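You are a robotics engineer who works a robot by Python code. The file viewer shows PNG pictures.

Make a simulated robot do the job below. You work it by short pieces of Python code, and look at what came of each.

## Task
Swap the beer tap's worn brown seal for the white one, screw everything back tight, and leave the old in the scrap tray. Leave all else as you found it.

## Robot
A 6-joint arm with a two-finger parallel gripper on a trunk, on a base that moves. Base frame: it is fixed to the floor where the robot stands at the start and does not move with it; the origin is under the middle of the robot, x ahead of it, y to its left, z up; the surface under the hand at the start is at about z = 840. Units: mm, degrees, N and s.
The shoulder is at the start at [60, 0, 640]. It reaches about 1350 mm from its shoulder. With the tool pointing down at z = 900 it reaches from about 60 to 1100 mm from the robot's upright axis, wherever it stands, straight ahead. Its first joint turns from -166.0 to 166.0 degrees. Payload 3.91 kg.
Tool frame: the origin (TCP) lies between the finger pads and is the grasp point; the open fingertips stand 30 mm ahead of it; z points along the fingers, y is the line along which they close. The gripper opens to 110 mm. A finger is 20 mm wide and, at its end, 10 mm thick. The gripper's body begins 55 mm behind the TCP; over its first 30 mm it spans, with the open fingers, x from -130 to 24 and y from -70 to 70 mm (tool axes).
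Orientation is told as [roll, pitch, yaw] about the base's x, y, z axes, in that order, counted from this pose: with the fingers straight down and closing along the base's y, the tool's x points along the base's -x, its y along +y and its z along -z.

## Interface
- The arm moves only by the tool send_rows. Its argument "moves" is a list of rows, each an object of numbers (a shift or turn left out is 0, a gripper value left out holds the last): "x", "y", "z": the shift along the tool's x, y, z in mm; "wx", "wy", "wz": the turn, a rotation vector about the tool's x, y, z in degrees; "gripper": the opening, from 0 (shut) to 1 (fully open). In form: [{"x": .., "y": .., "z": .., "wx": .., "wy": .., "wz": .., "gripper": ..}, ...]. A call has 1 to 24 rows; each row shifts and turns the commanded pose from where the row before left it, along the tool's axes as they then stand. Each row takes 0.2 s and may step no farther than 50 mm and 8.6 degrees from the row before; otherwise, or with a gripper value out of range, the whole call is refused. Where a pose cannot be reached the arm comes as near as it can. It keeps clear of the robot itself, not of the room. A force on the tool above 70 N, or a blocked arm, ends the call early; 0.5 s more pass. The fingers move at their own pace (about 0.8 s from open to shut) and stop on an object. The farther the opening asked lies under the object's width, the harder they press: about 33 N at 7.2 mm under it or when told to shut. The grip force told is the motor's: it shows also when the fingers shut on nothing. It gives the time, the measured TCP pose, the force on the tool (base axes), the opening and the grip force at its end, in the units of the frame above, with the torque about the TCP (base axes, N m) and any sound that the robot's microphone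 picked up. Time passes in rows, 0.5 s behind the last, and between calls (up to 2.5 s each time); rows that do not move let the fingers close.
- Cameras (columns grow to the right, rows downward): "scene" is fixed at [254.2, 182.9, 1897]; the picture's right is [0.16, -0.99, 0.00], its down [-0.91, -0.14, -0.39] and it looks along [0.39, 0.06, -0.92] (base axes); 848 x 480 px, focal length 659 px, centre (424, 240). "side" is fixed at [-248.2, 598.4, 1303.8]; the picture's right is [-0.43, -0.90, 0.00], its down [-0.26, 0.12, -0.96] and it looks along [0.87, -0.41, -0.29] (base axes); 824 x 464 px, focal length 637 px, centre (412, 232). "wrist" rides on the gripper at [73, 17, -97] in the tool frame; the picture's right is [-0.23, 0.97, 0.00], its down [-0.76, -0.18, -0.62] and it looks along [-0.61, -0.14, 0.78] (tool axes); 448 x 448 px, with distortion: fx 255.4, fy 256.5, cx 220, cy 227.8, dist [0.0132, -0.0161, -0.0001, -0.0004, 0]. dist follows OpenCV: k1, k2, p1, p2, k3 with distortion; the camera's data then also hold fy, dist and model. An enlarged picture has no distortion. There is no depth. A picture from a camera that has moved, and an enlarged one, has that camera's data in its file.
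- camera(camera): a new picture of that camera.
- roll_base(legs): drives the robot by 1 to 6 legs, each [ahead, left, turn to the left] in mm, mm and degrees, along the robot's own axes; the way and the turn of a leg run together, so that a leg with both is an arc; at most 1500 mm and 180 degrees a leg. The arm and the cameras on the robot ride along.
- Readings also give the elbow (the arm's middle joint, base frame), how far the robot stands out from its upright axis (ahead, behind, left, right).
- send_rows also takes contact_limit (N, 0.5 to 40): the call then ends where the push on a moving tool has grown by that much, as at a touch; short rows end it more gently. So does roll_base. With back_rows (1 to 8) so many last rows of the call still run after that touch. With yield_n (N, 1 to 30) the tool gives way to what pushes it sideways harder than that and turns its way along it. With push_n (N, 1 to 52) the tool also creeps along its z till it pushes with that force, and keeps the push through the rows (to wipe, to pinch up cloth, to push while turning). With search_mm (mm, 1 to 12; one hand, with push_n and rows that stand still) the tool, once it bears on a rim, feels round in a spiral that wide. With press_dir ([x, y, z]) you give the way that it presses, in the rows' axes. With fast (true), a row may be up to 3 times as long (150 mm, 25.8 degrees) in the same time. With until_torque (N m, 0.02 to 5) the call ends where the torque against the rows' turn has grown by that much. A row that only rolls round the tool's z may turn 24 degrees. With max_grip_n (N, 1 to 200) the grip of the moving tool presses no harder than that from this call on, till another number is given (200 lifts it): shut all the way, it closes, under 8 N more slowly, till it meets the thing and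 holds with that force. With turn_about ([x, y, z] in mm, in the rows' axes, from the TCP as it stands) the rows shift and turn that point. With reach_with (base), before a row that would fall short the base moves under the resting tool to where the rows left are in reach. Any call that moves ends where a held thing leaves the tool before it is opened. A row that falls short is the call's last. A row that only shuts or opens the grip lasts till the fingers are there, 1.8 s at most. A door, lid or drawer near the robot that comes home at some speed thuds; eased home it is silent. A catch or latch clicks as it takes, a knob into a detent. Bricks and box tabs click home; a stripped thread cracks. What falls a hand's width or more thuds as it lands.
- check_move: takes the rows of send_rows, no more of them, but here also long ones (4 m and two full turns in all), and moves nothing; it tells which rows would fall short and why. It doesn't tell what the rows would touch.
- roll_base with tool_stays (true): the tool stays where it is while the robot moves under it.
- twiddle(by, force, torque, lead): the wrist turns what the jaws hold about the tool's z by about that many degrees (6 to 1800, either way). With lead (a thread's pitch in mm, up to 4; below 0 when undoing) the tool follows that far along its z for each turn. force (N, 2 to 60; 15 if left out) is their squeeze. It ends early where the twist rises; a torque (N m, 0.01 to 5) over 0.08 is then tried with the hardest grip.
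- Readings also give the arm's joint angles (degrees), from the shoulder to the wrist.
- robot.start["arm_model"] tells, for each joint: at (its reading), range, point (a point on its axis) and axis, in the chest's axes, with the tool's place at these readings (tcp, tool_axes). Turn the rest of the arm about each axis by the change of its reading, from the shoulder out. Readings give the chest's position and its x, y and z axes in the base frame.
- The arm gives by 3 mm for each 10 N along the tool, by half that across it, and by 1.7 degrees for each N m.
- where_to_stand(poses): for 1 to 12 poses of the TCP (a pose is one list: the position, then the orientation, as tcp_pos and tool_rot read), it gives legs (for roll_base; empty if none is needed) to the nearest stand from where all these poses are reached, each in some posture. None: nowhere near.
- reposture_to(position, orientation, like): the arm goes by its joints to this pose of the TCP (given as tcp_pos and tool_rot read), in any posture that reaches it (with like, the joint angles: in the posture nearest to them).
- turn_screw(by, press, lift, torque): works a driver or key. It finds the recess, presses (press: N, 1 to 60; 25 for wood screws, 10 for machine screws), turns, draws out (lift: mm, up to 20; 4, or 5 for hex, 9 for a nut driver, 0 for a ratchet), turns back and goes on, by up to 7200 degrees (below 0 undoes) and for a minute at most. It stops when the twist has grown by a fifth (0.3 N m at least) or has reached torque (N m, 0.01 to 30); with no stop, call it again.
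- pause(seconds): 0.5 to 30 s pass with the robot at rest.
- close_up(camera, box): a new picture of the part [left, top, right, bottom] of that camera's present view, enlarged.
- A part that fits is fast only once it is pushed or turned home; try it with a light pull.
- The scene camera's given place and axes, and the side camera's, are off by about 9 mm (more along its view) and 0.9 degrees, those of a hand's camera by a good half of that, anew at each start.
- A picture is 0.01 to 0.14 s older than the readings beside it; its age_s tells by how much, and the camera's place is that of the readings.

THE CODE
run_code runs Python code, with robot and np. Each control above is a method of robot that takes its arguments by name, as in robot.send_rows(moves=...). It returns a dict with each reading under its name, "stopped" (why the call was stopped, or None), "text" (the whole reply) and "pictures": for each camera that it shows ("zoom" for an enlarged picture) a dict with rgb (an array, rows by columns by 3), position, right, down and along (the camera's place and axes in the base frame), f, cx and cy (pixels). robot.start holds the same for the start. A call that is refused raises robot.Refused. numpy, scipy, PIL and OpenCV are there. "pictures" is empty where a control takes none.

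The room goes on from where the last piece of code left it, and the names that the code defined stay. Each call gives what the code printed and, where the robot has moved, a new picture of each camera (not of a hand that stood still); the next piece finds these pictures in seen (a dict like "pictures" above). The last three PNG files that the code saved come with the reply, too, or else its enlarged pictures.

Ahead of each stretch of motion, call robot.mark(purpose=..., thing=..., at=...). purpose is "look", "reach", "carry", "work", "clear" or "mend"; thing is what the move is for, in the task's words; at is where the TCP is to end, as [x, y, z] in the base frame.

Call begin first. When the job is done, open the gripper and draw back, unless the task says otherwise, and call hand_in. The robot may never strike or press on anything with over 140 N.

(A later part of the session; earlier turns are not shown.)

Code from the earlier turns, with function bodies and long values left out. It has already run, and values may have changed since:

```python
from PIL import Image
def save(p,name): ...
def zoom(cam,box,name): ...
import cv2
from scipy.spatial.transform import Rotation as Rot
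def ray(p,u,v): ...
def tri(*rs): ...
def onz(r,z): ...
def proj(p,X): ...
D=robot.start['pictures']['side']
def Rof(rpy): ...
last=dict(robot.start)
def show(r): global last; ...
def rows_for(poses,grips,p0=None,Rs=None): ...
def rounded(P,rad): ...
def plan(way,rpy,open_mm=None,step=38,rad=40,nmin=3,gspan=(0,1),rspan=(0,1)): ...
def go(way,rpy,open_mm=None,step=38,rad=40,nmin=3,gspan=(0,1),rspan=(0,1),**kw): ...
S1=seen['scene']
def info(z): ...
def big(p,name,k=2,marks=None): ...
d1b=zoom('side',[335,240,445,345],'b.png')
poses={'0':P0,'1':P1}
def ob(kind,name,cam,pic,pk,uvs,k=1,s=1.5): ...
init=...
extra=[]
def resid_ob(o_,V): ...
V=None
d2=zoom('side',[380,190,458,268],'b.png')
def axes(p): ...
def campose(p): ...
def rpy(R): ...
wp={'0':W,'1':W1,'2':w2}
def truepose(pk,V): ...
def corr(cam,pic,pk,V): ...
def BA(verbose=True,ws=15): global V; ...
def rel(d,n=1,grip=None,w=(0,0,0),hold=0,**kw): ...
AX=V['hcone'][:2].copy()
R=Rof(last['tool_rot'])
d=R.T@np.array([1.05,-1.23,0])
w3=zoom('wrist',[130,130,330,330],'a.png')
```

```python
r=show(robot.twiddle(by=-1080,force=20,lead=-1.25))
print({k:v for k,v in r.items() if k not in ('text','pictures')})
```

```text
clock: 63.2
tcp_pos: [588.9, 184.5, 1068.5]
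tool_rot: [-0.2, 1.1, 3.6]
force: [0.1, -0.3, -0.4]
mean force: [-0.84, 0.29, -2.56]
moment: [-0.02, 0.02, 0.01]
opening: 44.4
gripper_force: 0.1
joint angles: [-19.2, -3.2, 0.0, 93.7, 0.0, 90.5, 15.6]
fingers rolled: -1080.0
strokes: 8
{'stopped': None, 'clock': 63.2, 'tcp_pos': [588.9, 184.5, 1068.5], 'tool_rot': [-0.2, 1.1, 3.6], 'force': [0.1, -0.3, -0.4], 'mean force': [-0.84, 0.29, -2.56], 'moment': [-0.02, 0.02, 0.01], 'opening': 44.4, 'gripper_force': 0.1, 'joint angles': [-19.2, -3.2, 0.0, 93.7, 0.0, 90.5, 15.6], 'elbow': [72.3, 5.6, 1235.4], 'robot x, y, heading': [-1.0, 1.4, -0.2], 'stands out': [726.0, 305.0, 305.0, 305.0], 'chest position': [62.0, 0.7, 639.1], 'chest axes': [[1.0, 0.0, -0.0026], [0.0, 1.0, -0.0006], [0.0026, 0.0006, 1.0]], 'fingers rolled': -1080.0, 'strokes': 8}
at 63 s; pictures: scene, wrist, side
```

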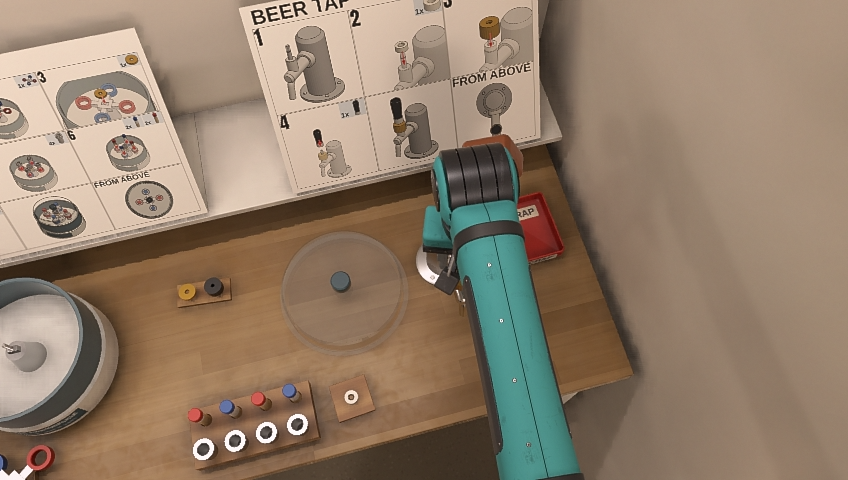

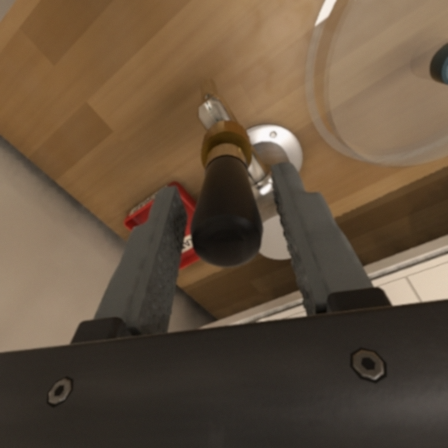

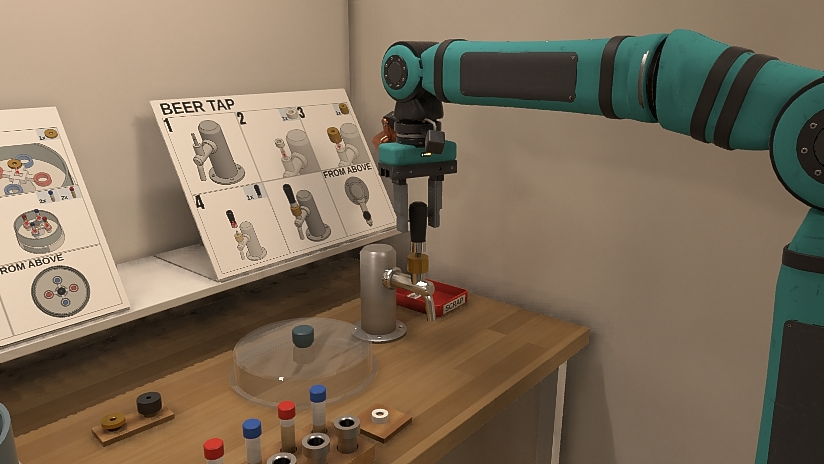

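```python
P4=dict(last)
w4=zoom('wrist',[130,110,330,310],'a.png'); big(w4,'a.png')
d4=zoom('side',[380,190,458,268],'b.png')
t,R=campose(w4);print(t,rpy(R))
```

```text
[ 588.62  183.17 1069.27] [-0.32  1.14  3.61]
at 63 s; pictures: a.png, b.png
```

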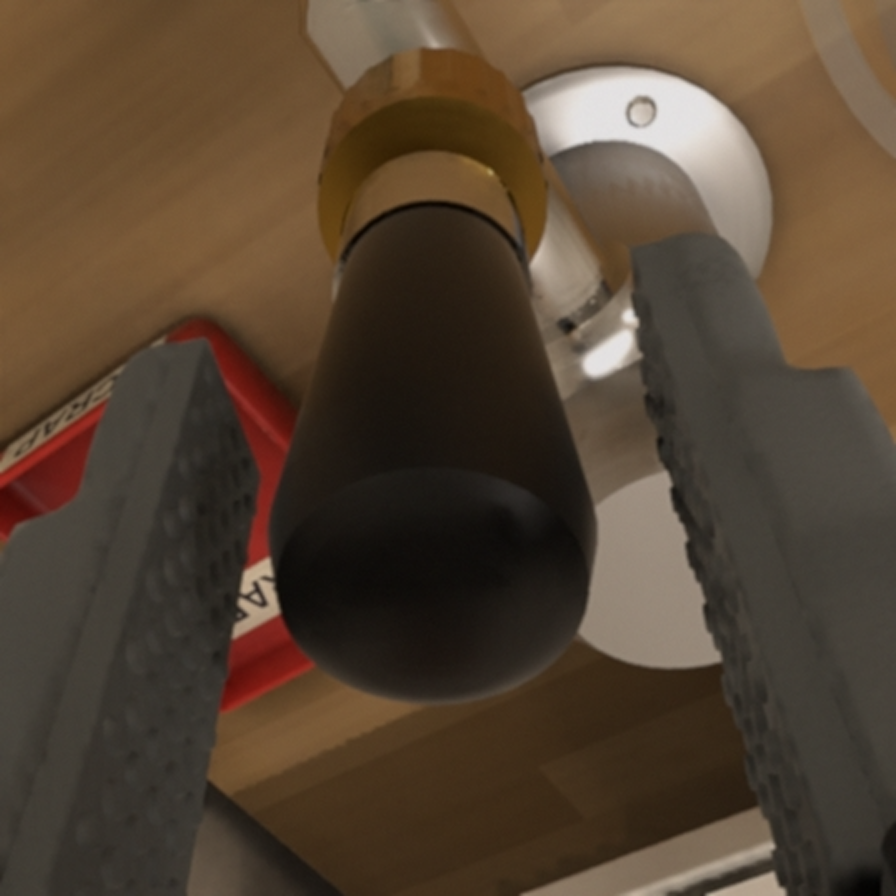

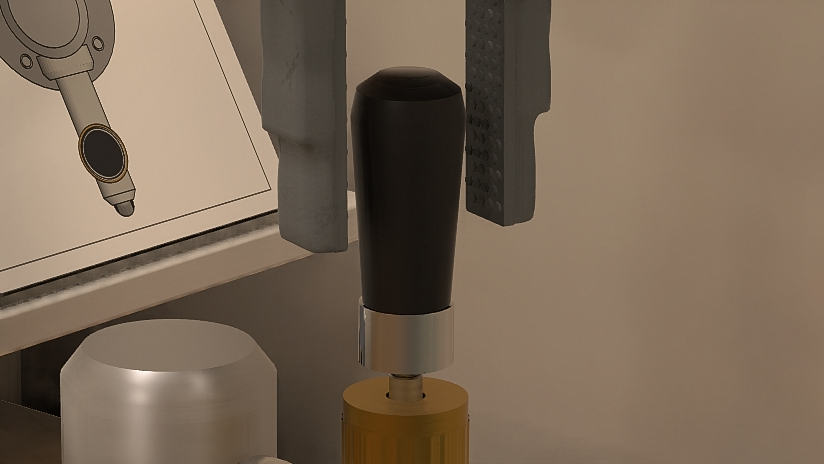

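```python
r=rel([-0.6,-0.2,-1.0],n=1,w=(0.25,-1.1,0),grip=34)
r=show(robot.twiddle(by=-1800,force=20,lead=-1.25))
```

```text
clock: 64.2
tcp_pos: [588.9, 183.4, 1067.7]
tool_rot: [-0.2, 0.0, 3.6]
force: [0.0, -0.5, -0.1]
moment: [0.01, 0.02, 0.0]
opening: 33.4
gripper_force: 0.1
joint angles: [-19.3, -3.6, 0.0, 94.2, -0.2, 89.3, 15.7]
joints allow a turn about the tool's z of: [150.0, -180.0]
clock: 78.2
tcp_pos: [589.1, 185.1, 1075.7]
tool_rot: [-0.3, 0.3, 163.2]
force: [-0.5, -0.6, -0.7]
moment: [0.04, 0.0, 0.01]
opening: 28.3
gripper_force: 19.0
joint angles: [-19.2, -3.7, 0.0, 93.6, 0.1, 89.5, -144.0]
fingers rolled: -340.0
strokes: 3
stopped: it has come off its thread and is still held
at 78 s; pictures: scene, wrist, side
```

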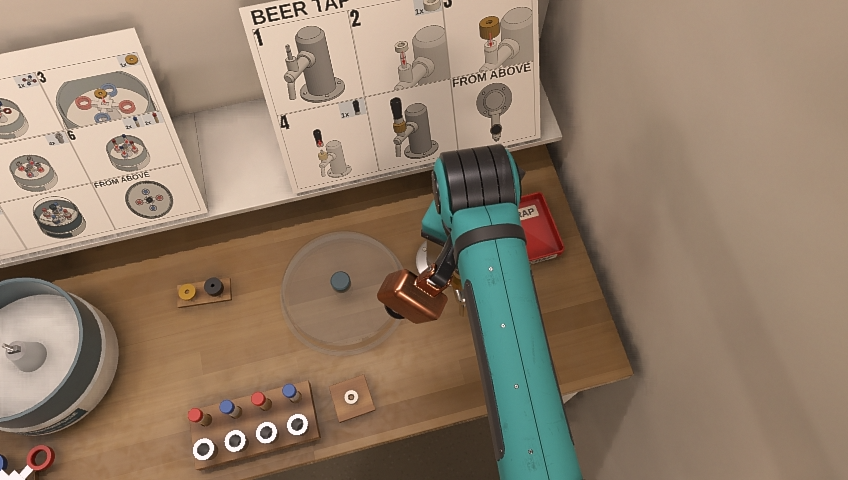

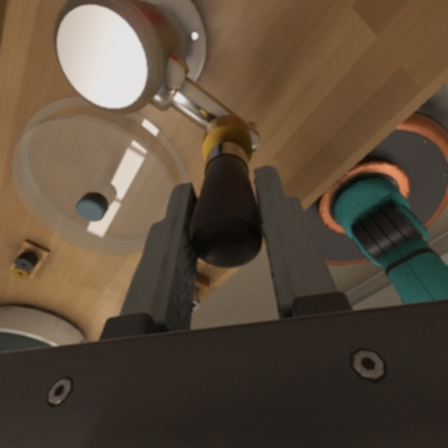

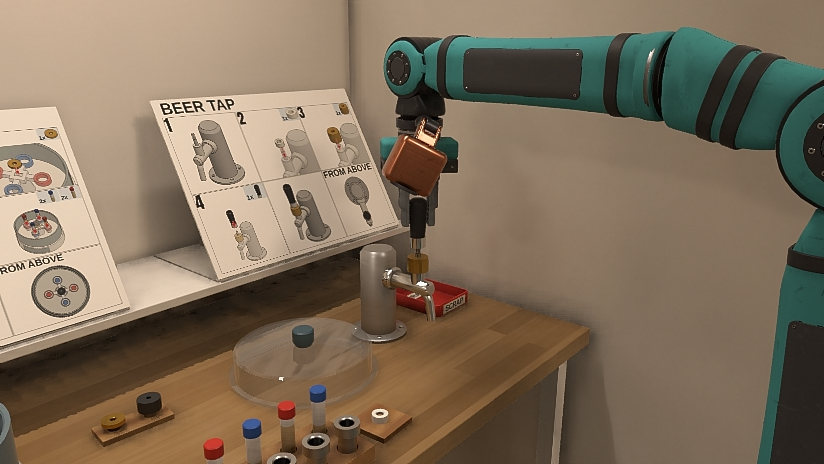

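```python
P5=dict(last)
w5=zoom('wrist',[130,100,330,300],'a.png'); big(w5,'a.png')
d5=zoom('side',[380,190,458,268],'b.png')
t,R=campose(w5);print(t,rpy(R))
def C(cam,p,pk=None): return corr(cam,p,pk,V)
def zside(p,v,xy=None,near=0):
    q=C('side',p); xy=AX if xy is None else np.array(xy)
    e=xy-q['position'][:2]; e=e/np.linalg.norm(e); xy=xy-near*e
    zs=np.linspace(800,1200,4001); vs=[proj(q,[*xy,z])[1] for z in zs]
    return float(np.interp(-v,-np.array(vs),zs))
print('handle bottom tight',zside(d2,388.5,near=12),'nut bottom',zside(d1b,300/2,near=16.4),'nut top',zside(d1b,174/2,near=16.4))
im=S1['rgb'].copy(); q=C('scene',S1)
for X in ([515,60,839],[490,160,839],[735,78,841]):
    u=proj(q,X); cv2.circle(im,(int(u[0]),int(u[1])),8,(0,255,0),1)
Image.fromarray(im).save('c.png')
```

```text
[ 587.53  184.37 1075.29] [ -0.42   0.26 163.25]
handle bottom tight 999.7066325076536 nut bottom 970.7856897074317 nut top 994.0708623485136
at 78 s; pictures: a.png, b.png, c.png
```

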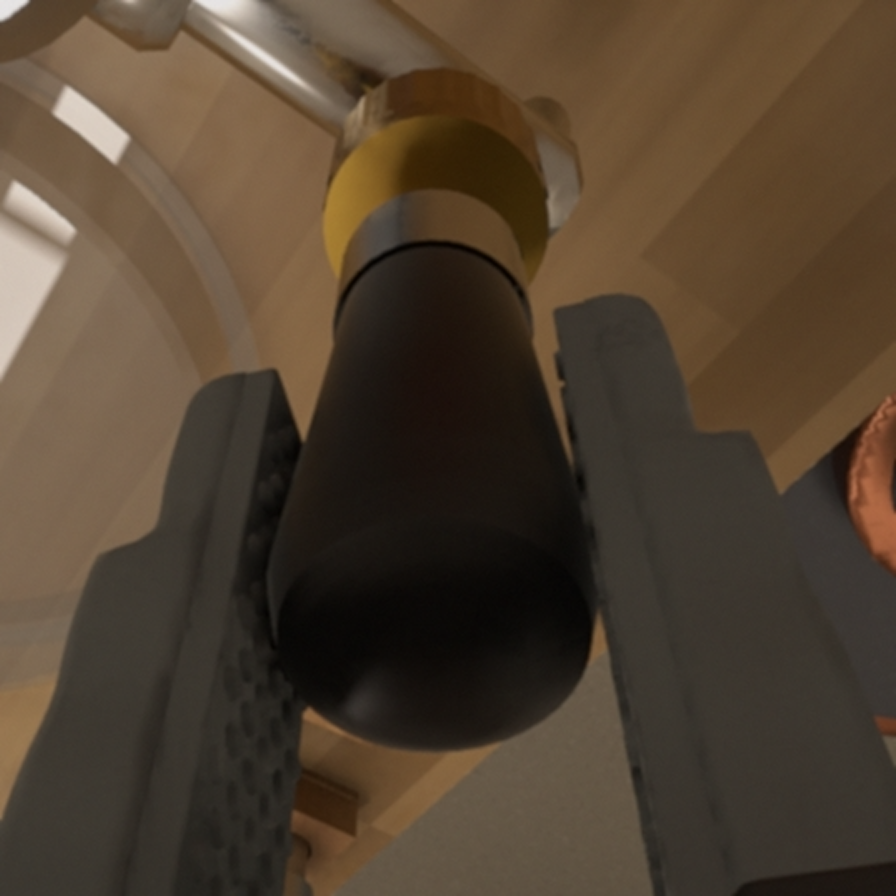

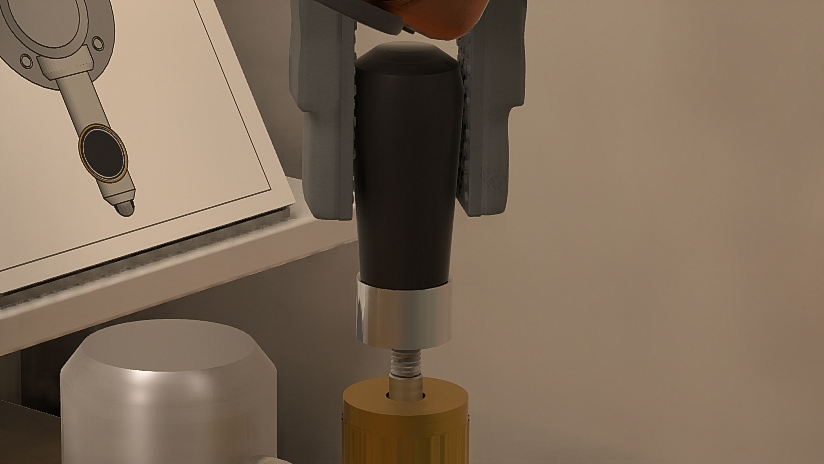

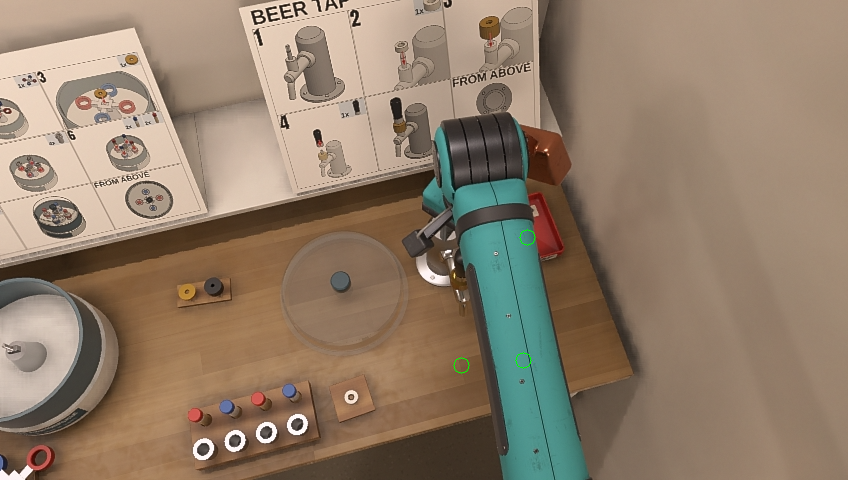

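```python
def plan2(way,yaw,n,open_mm=None,rad=40,rrows=None,grow=0,p0=None,a=0.3,tilt=(0,0)):
    p0=np.array(last['tcp_pos'],float) if p0 is None else np.array(p0,float); r0=np.array(last['tool_rot'],float)
    if r0[2]<-130: r0[2]+=360
    Cv=rounded([p0]+list(way),rad); s=np.r_[0,np.cumsum(np.linalg.norm(np.diff(Cv,axis=0),axis=1))]
    t=np.arange(n+1)/n
    u=np.where(t<a,t*t/(2*a*(1-a)),np.where(t>1-a,1-(1-t)**2/(2*a*(1-a)),(t-a/2)/(1-a)))
    i0,i1=rrows or (0,n)
    wgt=np.zeros(n); wgt[i0:i1]=1
    if i1-i0>3: wgt[i0]=wgt[i1-1]=.5
    ur=np.cumsum(wgt)/wgt.sum()
    r1=np.array([*tilt,yaw],float)
    ps=[(np.array([np.interp(x*s[-1],s,Cv[:,k]) for k in range(3)]),Rof(r0+(r1-r0)*y)) for x,y in zip(u[1:],ur)]
    gr=[None if (open_mm is None or i<grow) else open_mm/110 for i in range(n)]
    return rows_for(ps,gr,p0=p0)
def best():
    p=last['pictures'].get('wrist') if last.get('pictures') else None
    if p is None: p=robot.camera(camera='wrist')['pictures']['wrist']
    return (np.array(last['tcp_pos'])+campose(p)[0])/2
H=np.array([570.,45]); p=best(); print(p)
rows=plan2([[p[0],p[1],1120],[*H,1100],[*H,915]],24,23,rad=32,rrows=(2,20),p0=p)
print(robot.check_move(moves=rows)['text'])
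robot.mark(purpose='carry',thing='black tap handle to the bench',at=[*H,904])
r=show(robot.send_rows(moves=rows))
u=proj(C('side',D),[*H,875]); d6=zoom('side',[u[0]-39,u[1]-39,u[0]+39,u[1]+39],'b.png')
w6=zoom('wrist',[130,100,330,300],'a.png'); big(w6,'a.png'); print(best())
```

```text
[ 588.31  184.73 1075.5 ]
every row is in reach
clock: 83.1
tcp_pos: [571.4, 43.8, 913.9]
tool_rot: [-0.3, 0.1, 24.2]
force: [0.0, -0.4, -0.8]
moment: [-0.03, 0.02, -0.02]
opening: 28.4
gripper_force: 32.4
joint angles: [-4.9, -7.0, 0.0, 113.7, -0.2, 73.3, -19.2]
joints allow a turn about the tool's z of: [190.0, -150.0]
[571.97  43.01 914.13]
at 83 s; pictures: scene, wrist, side, b.png, a.png
```

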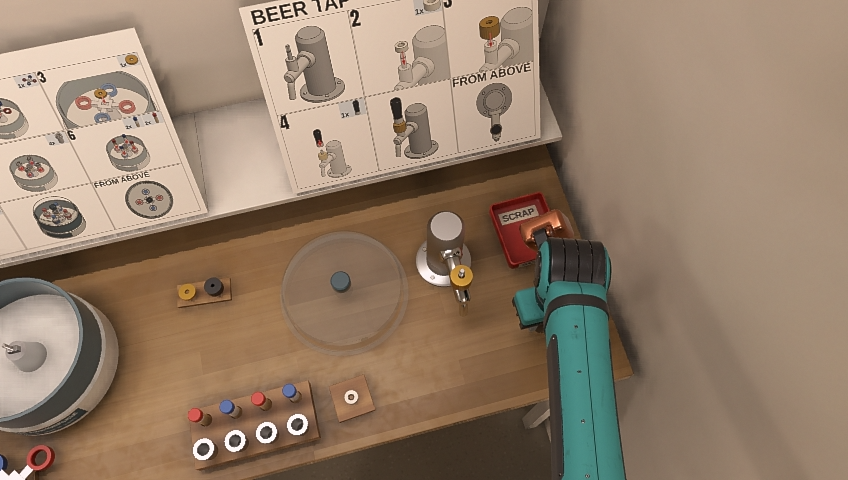

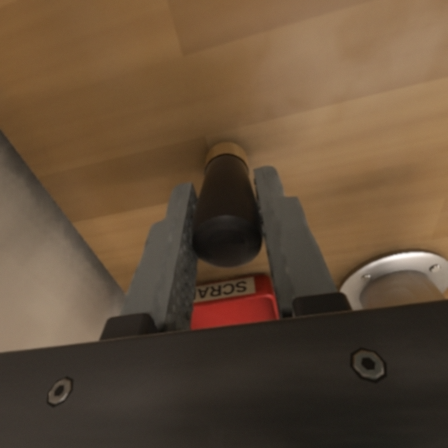

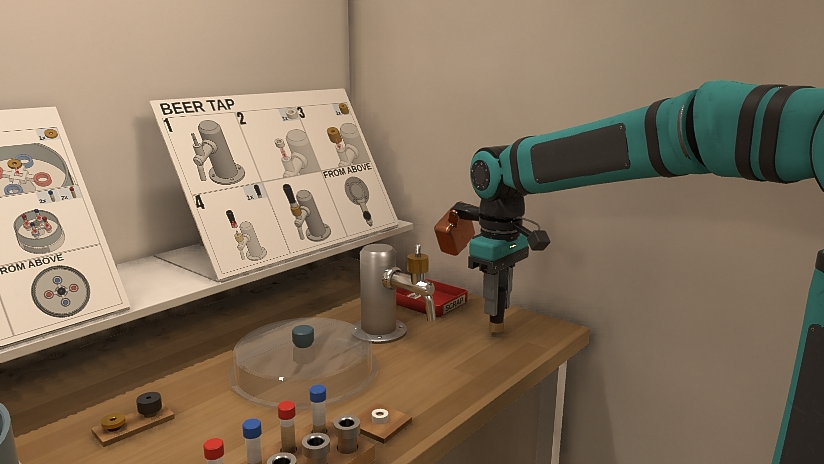

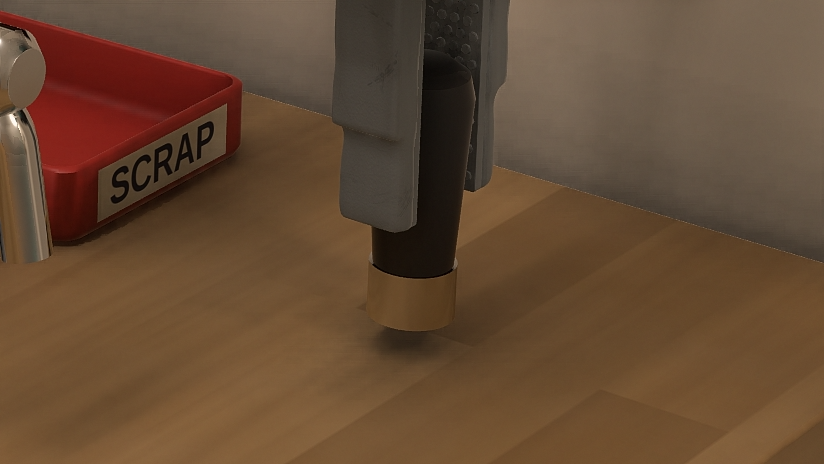

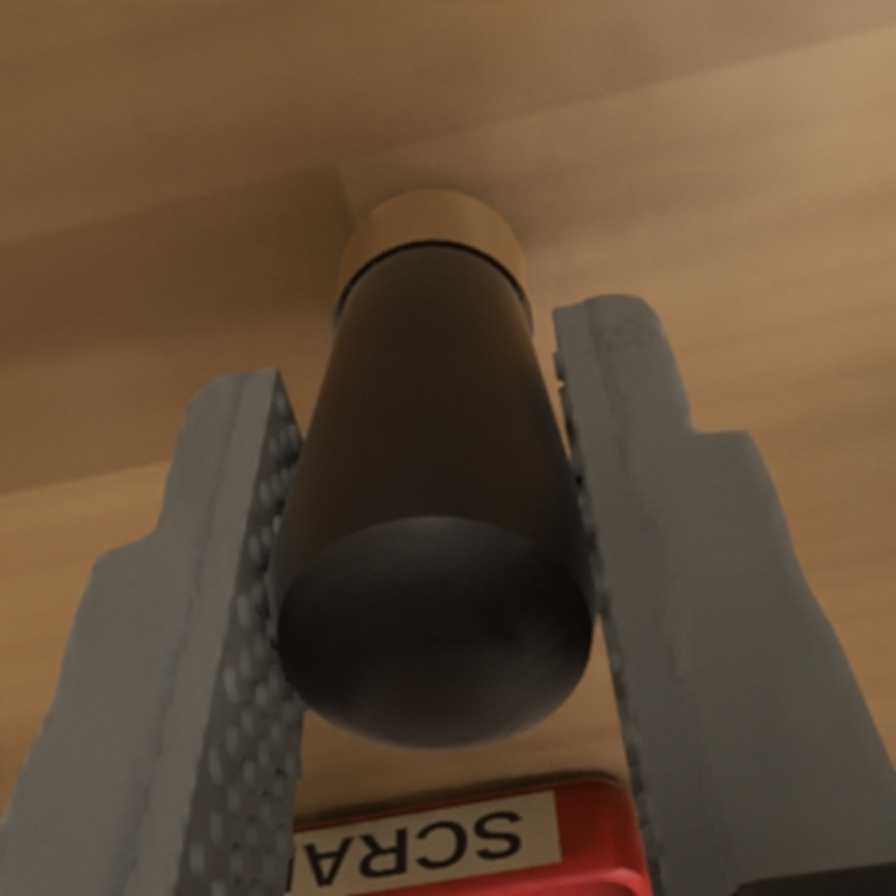

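```python
r=rel([0,0,-13],n=10,contact_limit=2.5)
print(best())
d7=zoom('side',[380,225,458,303],'a.png')
s7=zoom('scene',[420,235,500,315],'b.png')
```

```text
clock: 85.7
tcp_pos: [571.5, 44.2, 905.1]
tool_rot: [-0.3, 0.1, 24.2]
force: [-0.5, 0.2, 0.6]
moment: [-0.01, 0.02, 0.0]
opening: 28.4
gripper_force: 32.3
joint angles: [-5.0, -6.9, 0.0, 114.6, -0.2, 72.2, -19.1]
joints allow a turn about the tool's z of: [190.0, -150.0]
stopped in row 10: the force on the tool changed by as much as was asked; the commanded pose now lies on the row's line, as far along as the tool got
[570.33  44.25 904.67]
at 86 s; pictures: scene, wrist, side, a.png, b.png
```

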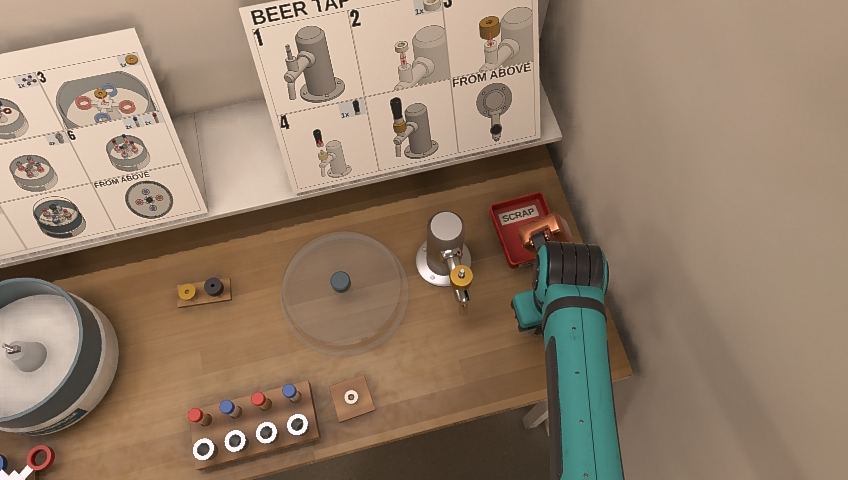

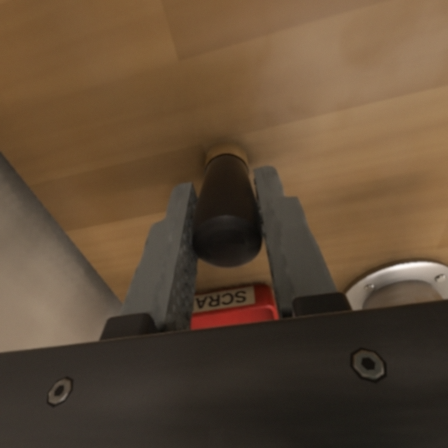

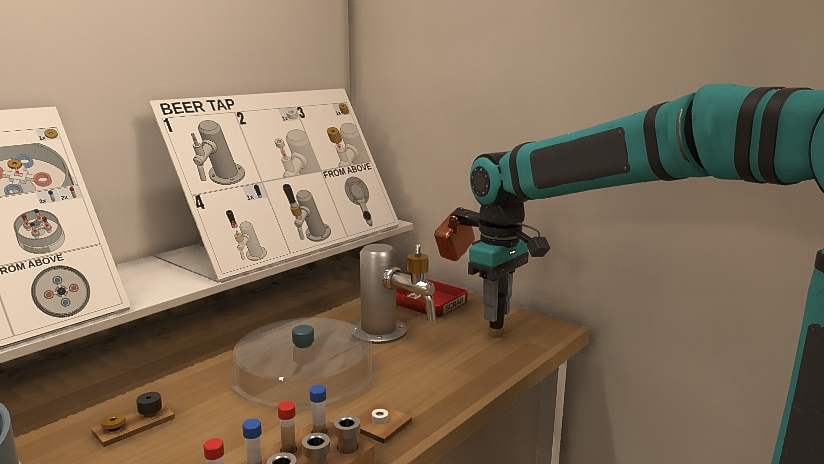

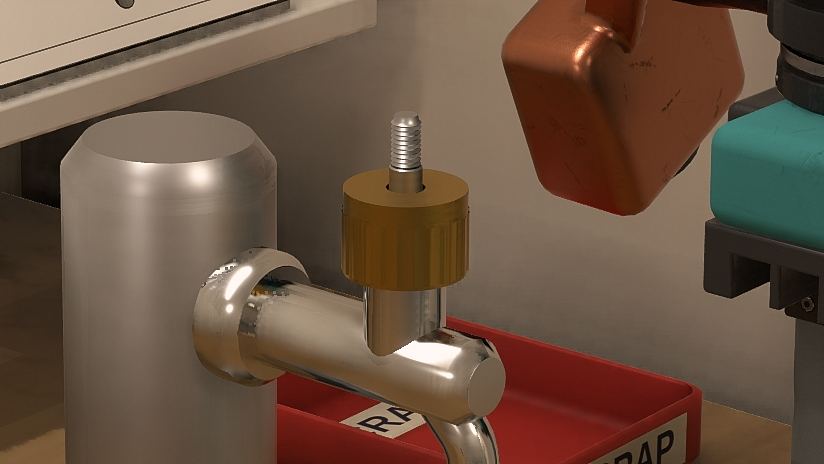

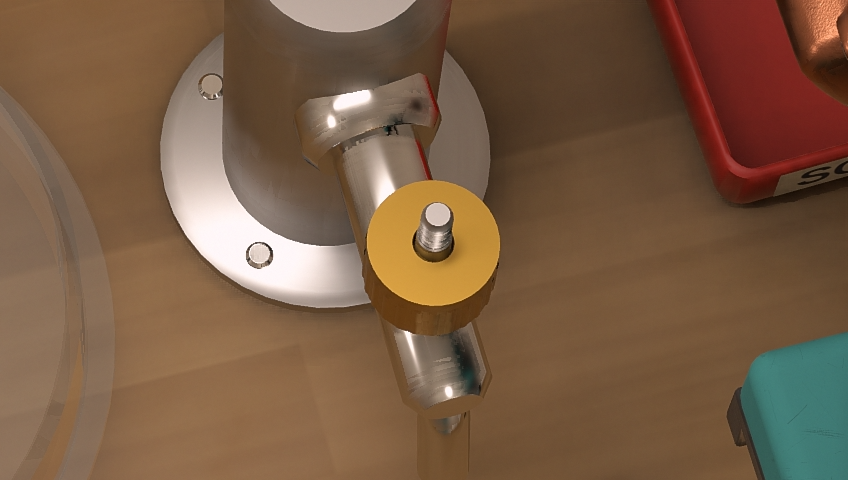

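```python
HP=best(); HPz=904.8
print('stem top',zside(d7,114))
robot.mark(purpose='clear',thing='black tap handle',at=[*HP[:2],905])
r=show(robot.send_rows(moves=[dict(gripper=48/110)]))
p=best()
rows=plan2([[p[0],p[1],1075],[*AX,1075],[*AX,1003]],-26,15,rad=50,rrows=(4,12),p0=p)
robot.mark(purpose='reach',thing='brass bonnet nut',at=[*AX,1003])
r=show(robot.send_rows(moves=rows))
P8=dict(last); print(best())
w8=zoom('wrist',[160,120,300,260],'a.png'); big(w8,'a.png')
d8=zoom('side',[380,225,458,303],'b.png')
u=proj(C('side',D),[*H,875]); d8h=zoom('side',[u[0]-39,u[1]-39,u[0]+39,u[1]+39],'c.png')
```

```text
stem top 1013.9597051345398
clock: 86.2
tcp_pos: [571.4, 44.1, 904.9]
tool_rot: [-0.2, 0.2, 24.2]
force: [0.1, -0.6, -0.2]
mean force: [-0.01, 0.25, 0.41]
moment: [0.01, 0.0, -0.02]
opening: 48.3
gripper_force: 0.0
joint angles: [-5.0, -6.9, 0.0, 114.6, -0.2, 72.3, -19.1]
joints allow a turn about the tool's z of: [190.0, -150.0]
clock: 89.6
tcp_pos: [589.5, 183.3, 1003.7]
tool_rot: [0.2, -0.1, -26.1]
force: [-0.4, 0.5, -0.8]
moment: [0.05, 0.01, 0.02]
opening: 48.3
gripper_force: 0.1
joint angles: [-19.1, -3.8, 0.0, 101.0, 0.1, 82.4, 45.3]
joints allow a turn about the tool's z of: [120.0, -210.0]
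[ 588.98  183.27 1004.04]
at 90 s; pictures: scene, wrist, side, a.png, b.png, c.png
```

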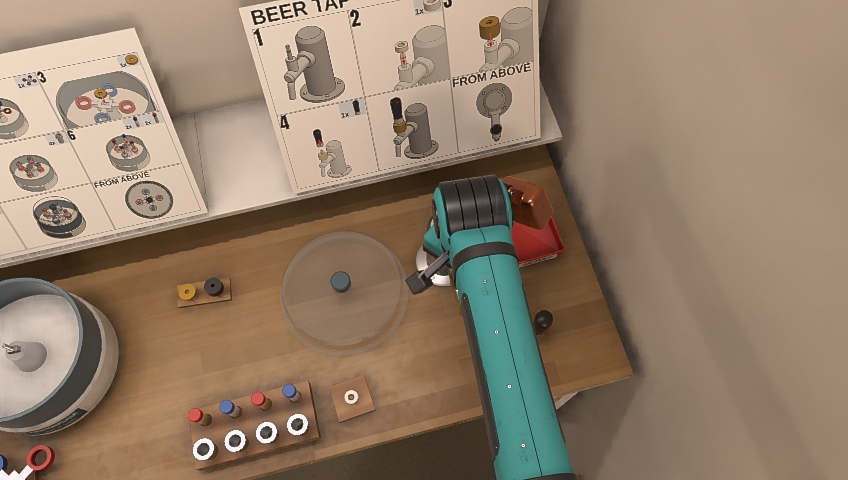

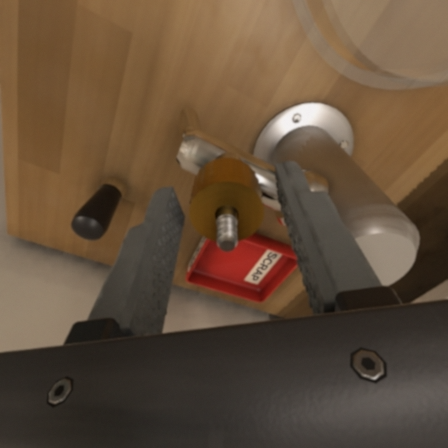

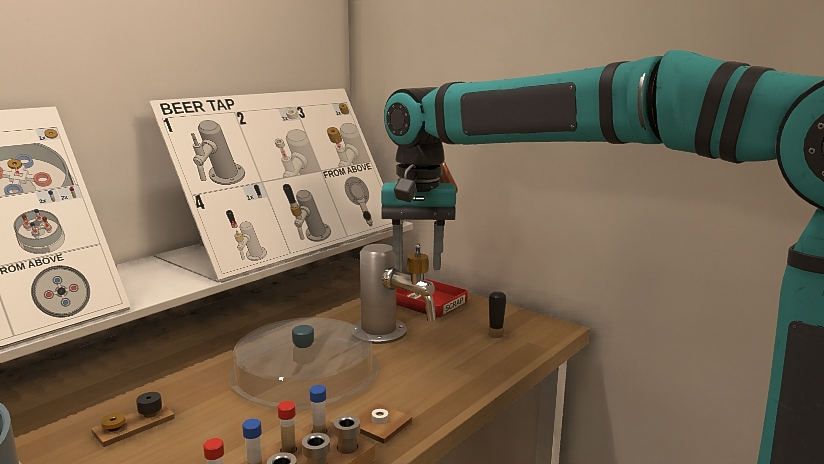

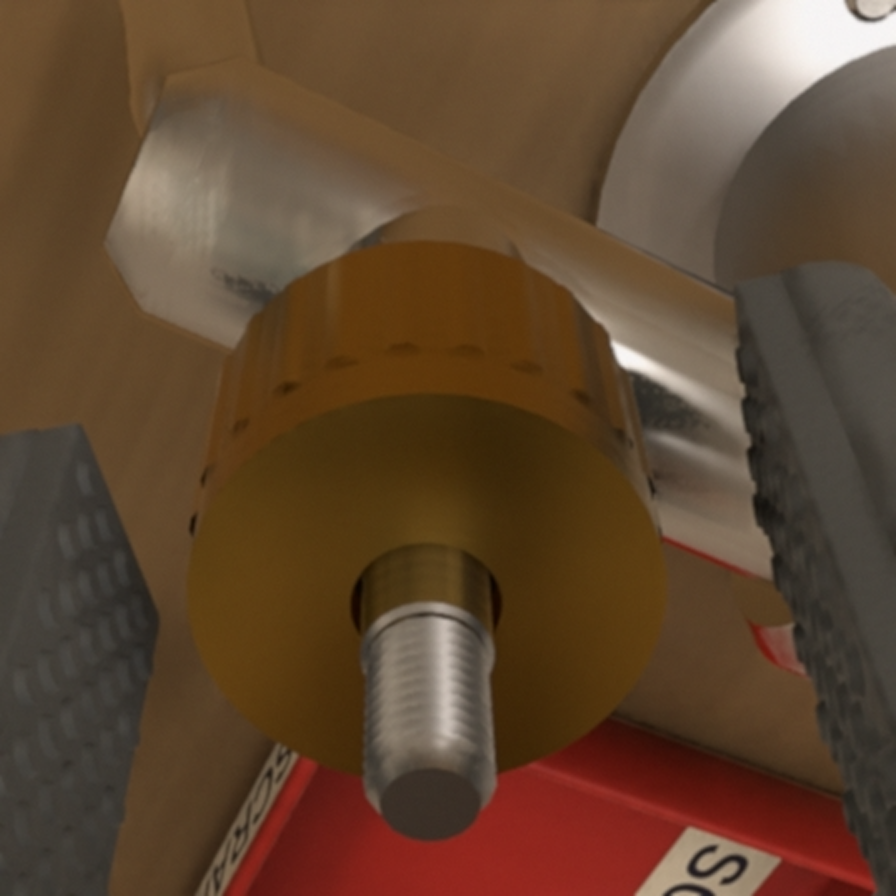

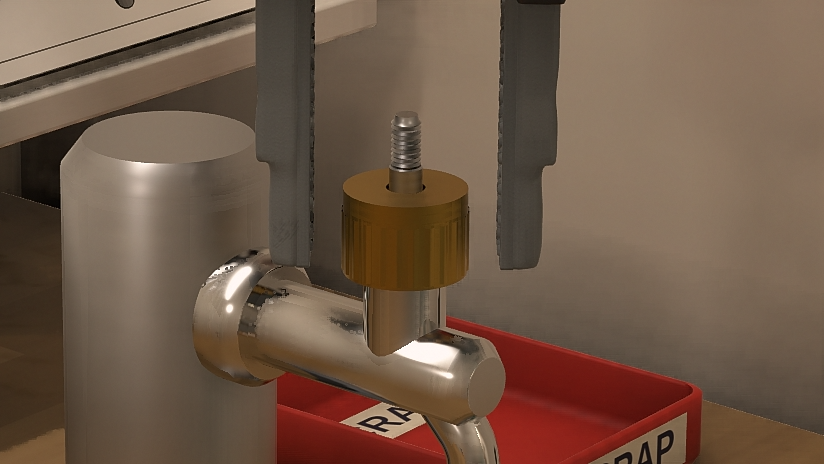

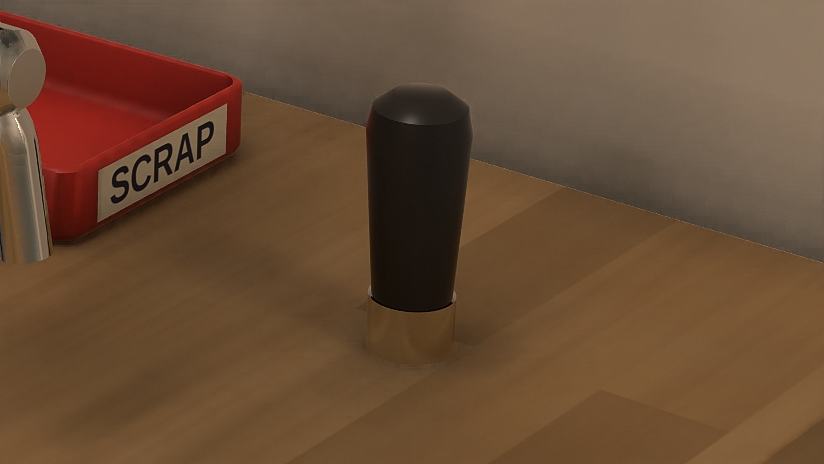

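```python
poses['8']=P8; wp['8']=w8; poses['5']=P5; wp['5']=w5; poses['4']=P4; wp['4']=w4
ob('circ','nuttop','wrist',w8,'8',[(188,595),(667,585),(428,393),(345,772),(510,769),(255,460),(600,460)],2,1)
ob('pt','stem','wrist',w8,'8',(430.5,804.5),2,1);ob('pt','stem','side',d8,None,(406,113.5),1,1);ob('pt','stem','scene',s7,None,(437.5,214),1,1)
ob('pt','nuttop','scene',s7,None,(433.5,243),1,1)
ob('fin',(1,-1),'wrist',w8,'8',(81,424),2,1.2);ob('fin',(1,1),'wrist',w8,'8',(734,287),2,1.2);ob('fin',(-1,-1),'wrist',w8,'8',(160,617),2,1.5)
ob('fin',(1,1),'side',d8,'8',(310,267));ob('fin',(1,-1),'side',d8,'8',(501,270))
ob('pt','sA','wrist',seen['wrist'],'8',(297,118.5),s=.6)
ob('circ','nuttop','wrist',w5,'5',[(323,225),(549,220),(436,116),(340,278),(530,280)],2,1)
ob('circ','nuttop','wrist',w4,'4',[(317,208),(547,203),(432,96),(335,262),(530,260)],2,1)
ob('pt','sA','wrist',w4,'4',(641,113),2,1)
init['stem']=[588,184,1014]
extra.append(lambda V:(V['stem'][:2]-V['nuttop'][:2])/.1)
BA()
t,R=truepose('8',V); print('stem in tool',R.T@(V['stem']-t),R.T@(V['nuttop'][:3]-t))
```

```text
cam_scene [-5.59  1.07 19.13 -0.14 -0.11  0.9 ] +- [2.72 2.33 2.3  0.13 0.15 0.15]
cam_side [-12.05   2.07   5.38  -0.51  -0.36  -0.2 ] +- [2.44 1.88 2.03 0.09 0.14 0.14]
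cam_wrist [-7.35 -3.39 16.12  0.74 -0.26  0.39] +- [0.36 0.24 0.43 0.09 0.13 0.11]
fin [ 9.5  1.  30. ] +- [0.1  0.11 0.1 ]
pose_0 [ 398.94  482.98 1246.91] [-0.1   0.06 -0.03] +- [0.64 0.65 0.66 0.08 0.09 0.09]
pose_1 [ 588.63  184.21 1135.14] [  0.15  -0.13 -25.81] +- [0.39 0.38 0.45 0.08 0.08 0.1 ]
pose_2 [ 587.49  184.87 1063.07] [ -0.03  -0.03 -26.38] +- [0.38 0.38 0.44 0.09 0.09 0.1 ]
pose_8 [ 588.94  183.46 1004.24] [  0.14  -0.07 -26.16] +- [0.4  0.38 0.46 0.09 0.1  0.11]
pose_5 [ 588.22  184.4  1075.38] [ -0.35   0.28 163.23] +- [0.5  0.43 0.63 0.11 0.1  0.11]
pose_4 [ 588.81  183.92 1069.  ] [-0.26  1.14  3.61] +- [0.43 0.39 0.62 0.1  0.1  0.1 ]
seal [406.47 325.46 856.67] +- [0.76 0.66 0.91]
bTR [446.99 313.7  846.68] +- [0.81 0.68 0.91]
bBR [395.19 284.95 846.66] +- [0.79 0.71 0.91]
bBL [366.47 336.6  846.67] +- [0.82 0.74 0.92]
blue [390.43 410.65 921.67] +- [0.79 0.69 1.  ]
sA [630.29 232.19 848.5 ] +- [0.66 0.52 0.88]
sB [679.42 254.76 848.49] +- [0.79 0.6  0.88]
knob [575.25 375.32 912.9 ] +- [1.71 0.96 1.58]
blk [543.97 590.73 872.51] +- [1.41 1.06 1.63]
yel [529.76 634.67 860.53] +- [1.62 1.16 1.74]
tc [ 523.08 -118.36  838.  ] +- [1.31 2.07 2.38]
coltop [665.64 219.14 990.21  23.87] +- [0.59 0.49 0.7  0.17]
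hcone [ 588.46  183.72 1072.97   13.37] +- [0.37 0.36 0.51 0.09]
nuttop [588.47 183.71 993.97  16.34] +- [0.36 0.35 0.58 0.08]
stem [ 588.46  183.74 1013.93] +- [0.37 0.36 0.51]
cost 30.175458039524397
stem in tool [ 0.54  0.07 -9.69] [ 0.55 -0.   10.27]
at 90 s; pictures: none, as the robot has not moved
```

```python
AX=V['stem'][:2].copy()
robot.mark(purpose='work',thing='unscrew the brass bonnet nut',at=[*AX,1003])
r=show(robot.send_rows(moves=[dict(x=0.5,z=0.7,gripper=40/110),dict(gripper=0),dict(wz=-2),dict(wz=-2)]))
r=rel([0,0,0.1],n=4,w=(0,0,26),hold=2)
w9=zoom('wrist',[160,120,300,260],'a.png'); big(w9,'a.png')
d9=zoom('side',[380,225,458,303],'b.png')
```

```text
clock: 91.3
tcp_pos: [589.7, 183.2, 1003.4]
tool_rot: [0.1, -0.1, -22.7]
force: [-0.1, -2.0, 0.4]
moment: [-0.03, 0.03, -0.1]
opening: 31.9
gripper_force: 32.9
joint angles: [-19.2, -3.7, 0.0, 101.0, 0.0, 82.5, 41.8]
joints allow a turn about the tool's z of: [130.0, -210.0]
clock: 92.6
tcp_pos: [589.8, 183.5, 1003.5]
tool_rot: [0.3, 0.1, 3.6]
force: [0.2, 3.4, 0.4]
mean force: [0.7, 1.97, 0.95]
moment: [0.19, 0.0, -0.02]
opening: 31.9
gripper_force: 32.9
joint angles: [-19.1, -3.7, 0.0, 100.9, 0.1, 82.6, 15.3]
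joints allow a turn about the tool's z of: [150.0, -180.0]
at 93 s; pictures: scene, wrist, side, a.png, b.png
```

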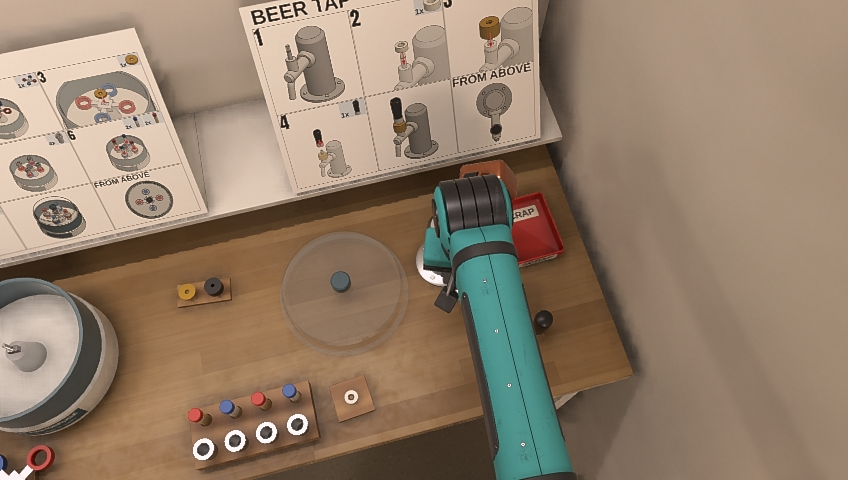

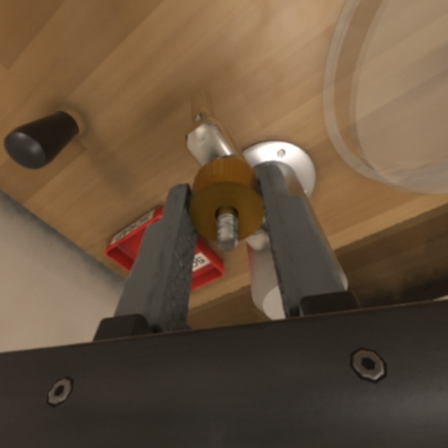

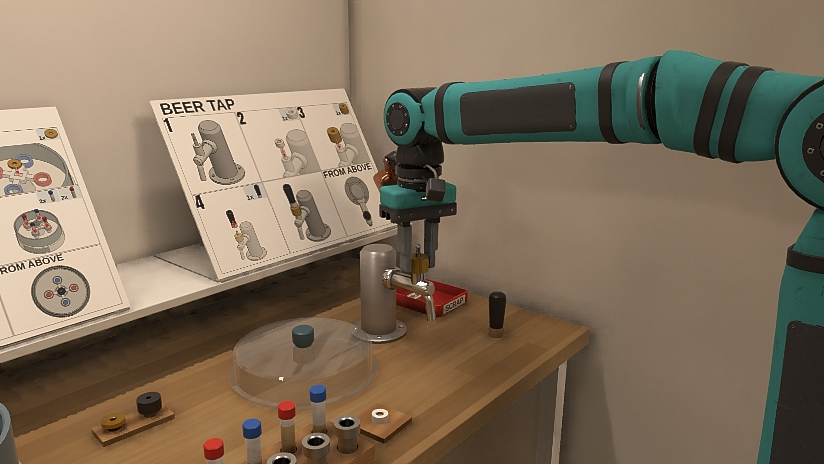

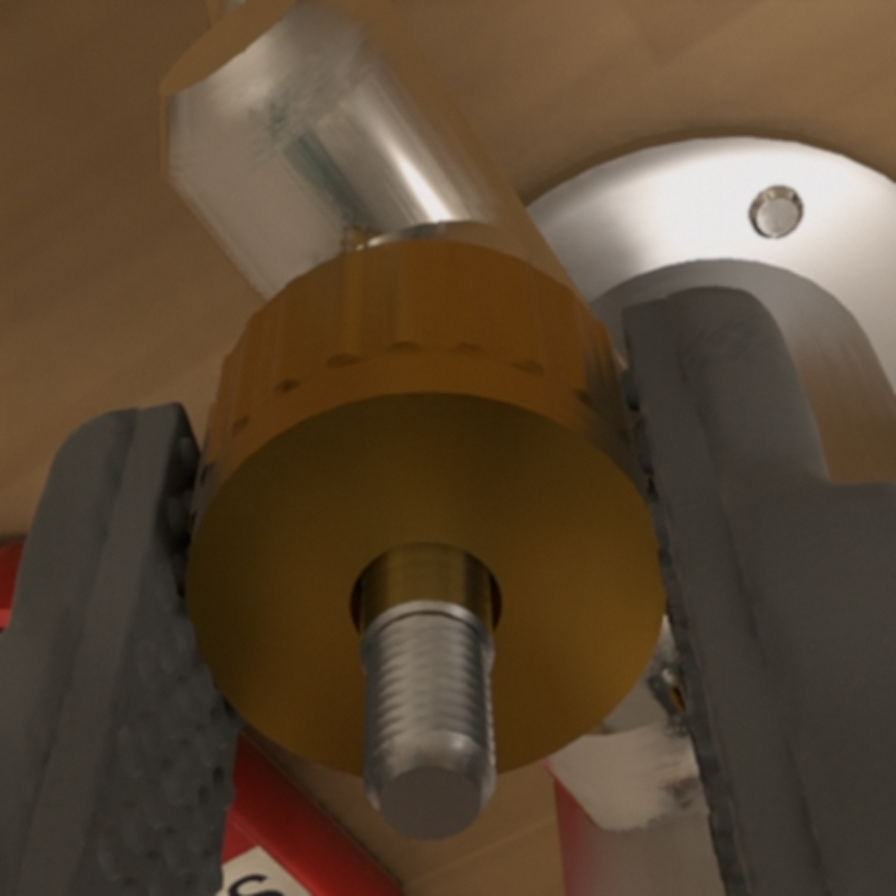

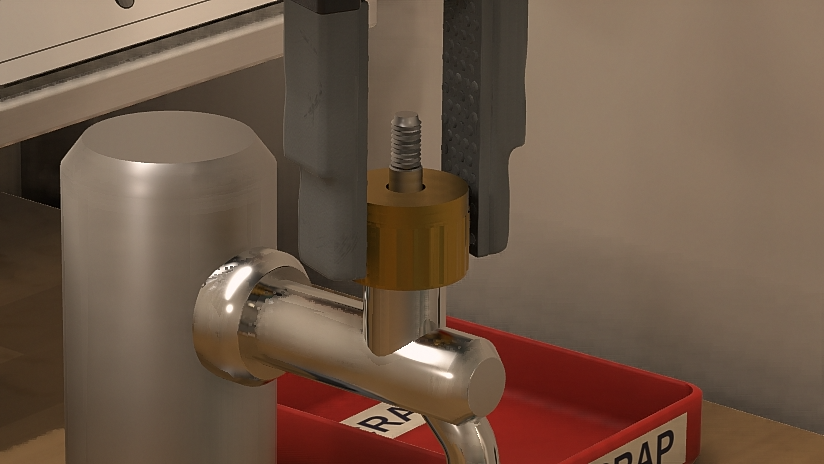

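```python
r=show(robot.twiddle(by=-1800,force=20,lead=-1.5))
P10=dict(last); print(best())
w10=zoom('wrist',[160,120,300,260],'a.png'); big(w10,'a.png')
d10=zoom('side',[380,225,458,303],'b.png')
```

```text
clock: 153.3
tcp_pos: [588.5, 183.8, 1017.6]
tool_rot: [-0.1, 0.2, 163.9]
force: [-0.8, 0.1, -0.6]
moment: [-0.01, 0.04, 0.02]
opening: 31.5
gripper_force: 19.7
joint angles: [-19.3, -3.8, 0.0, 99.7, 0.0, 83.9, -144.6]
fingers rolled: -1240.0
strokes: 8
stopped: it has come off its thread and is still held
[ 588.5   184.04 1017.46]
at 153 s; pictures: scene, wrist, side, a.png, b.png
```

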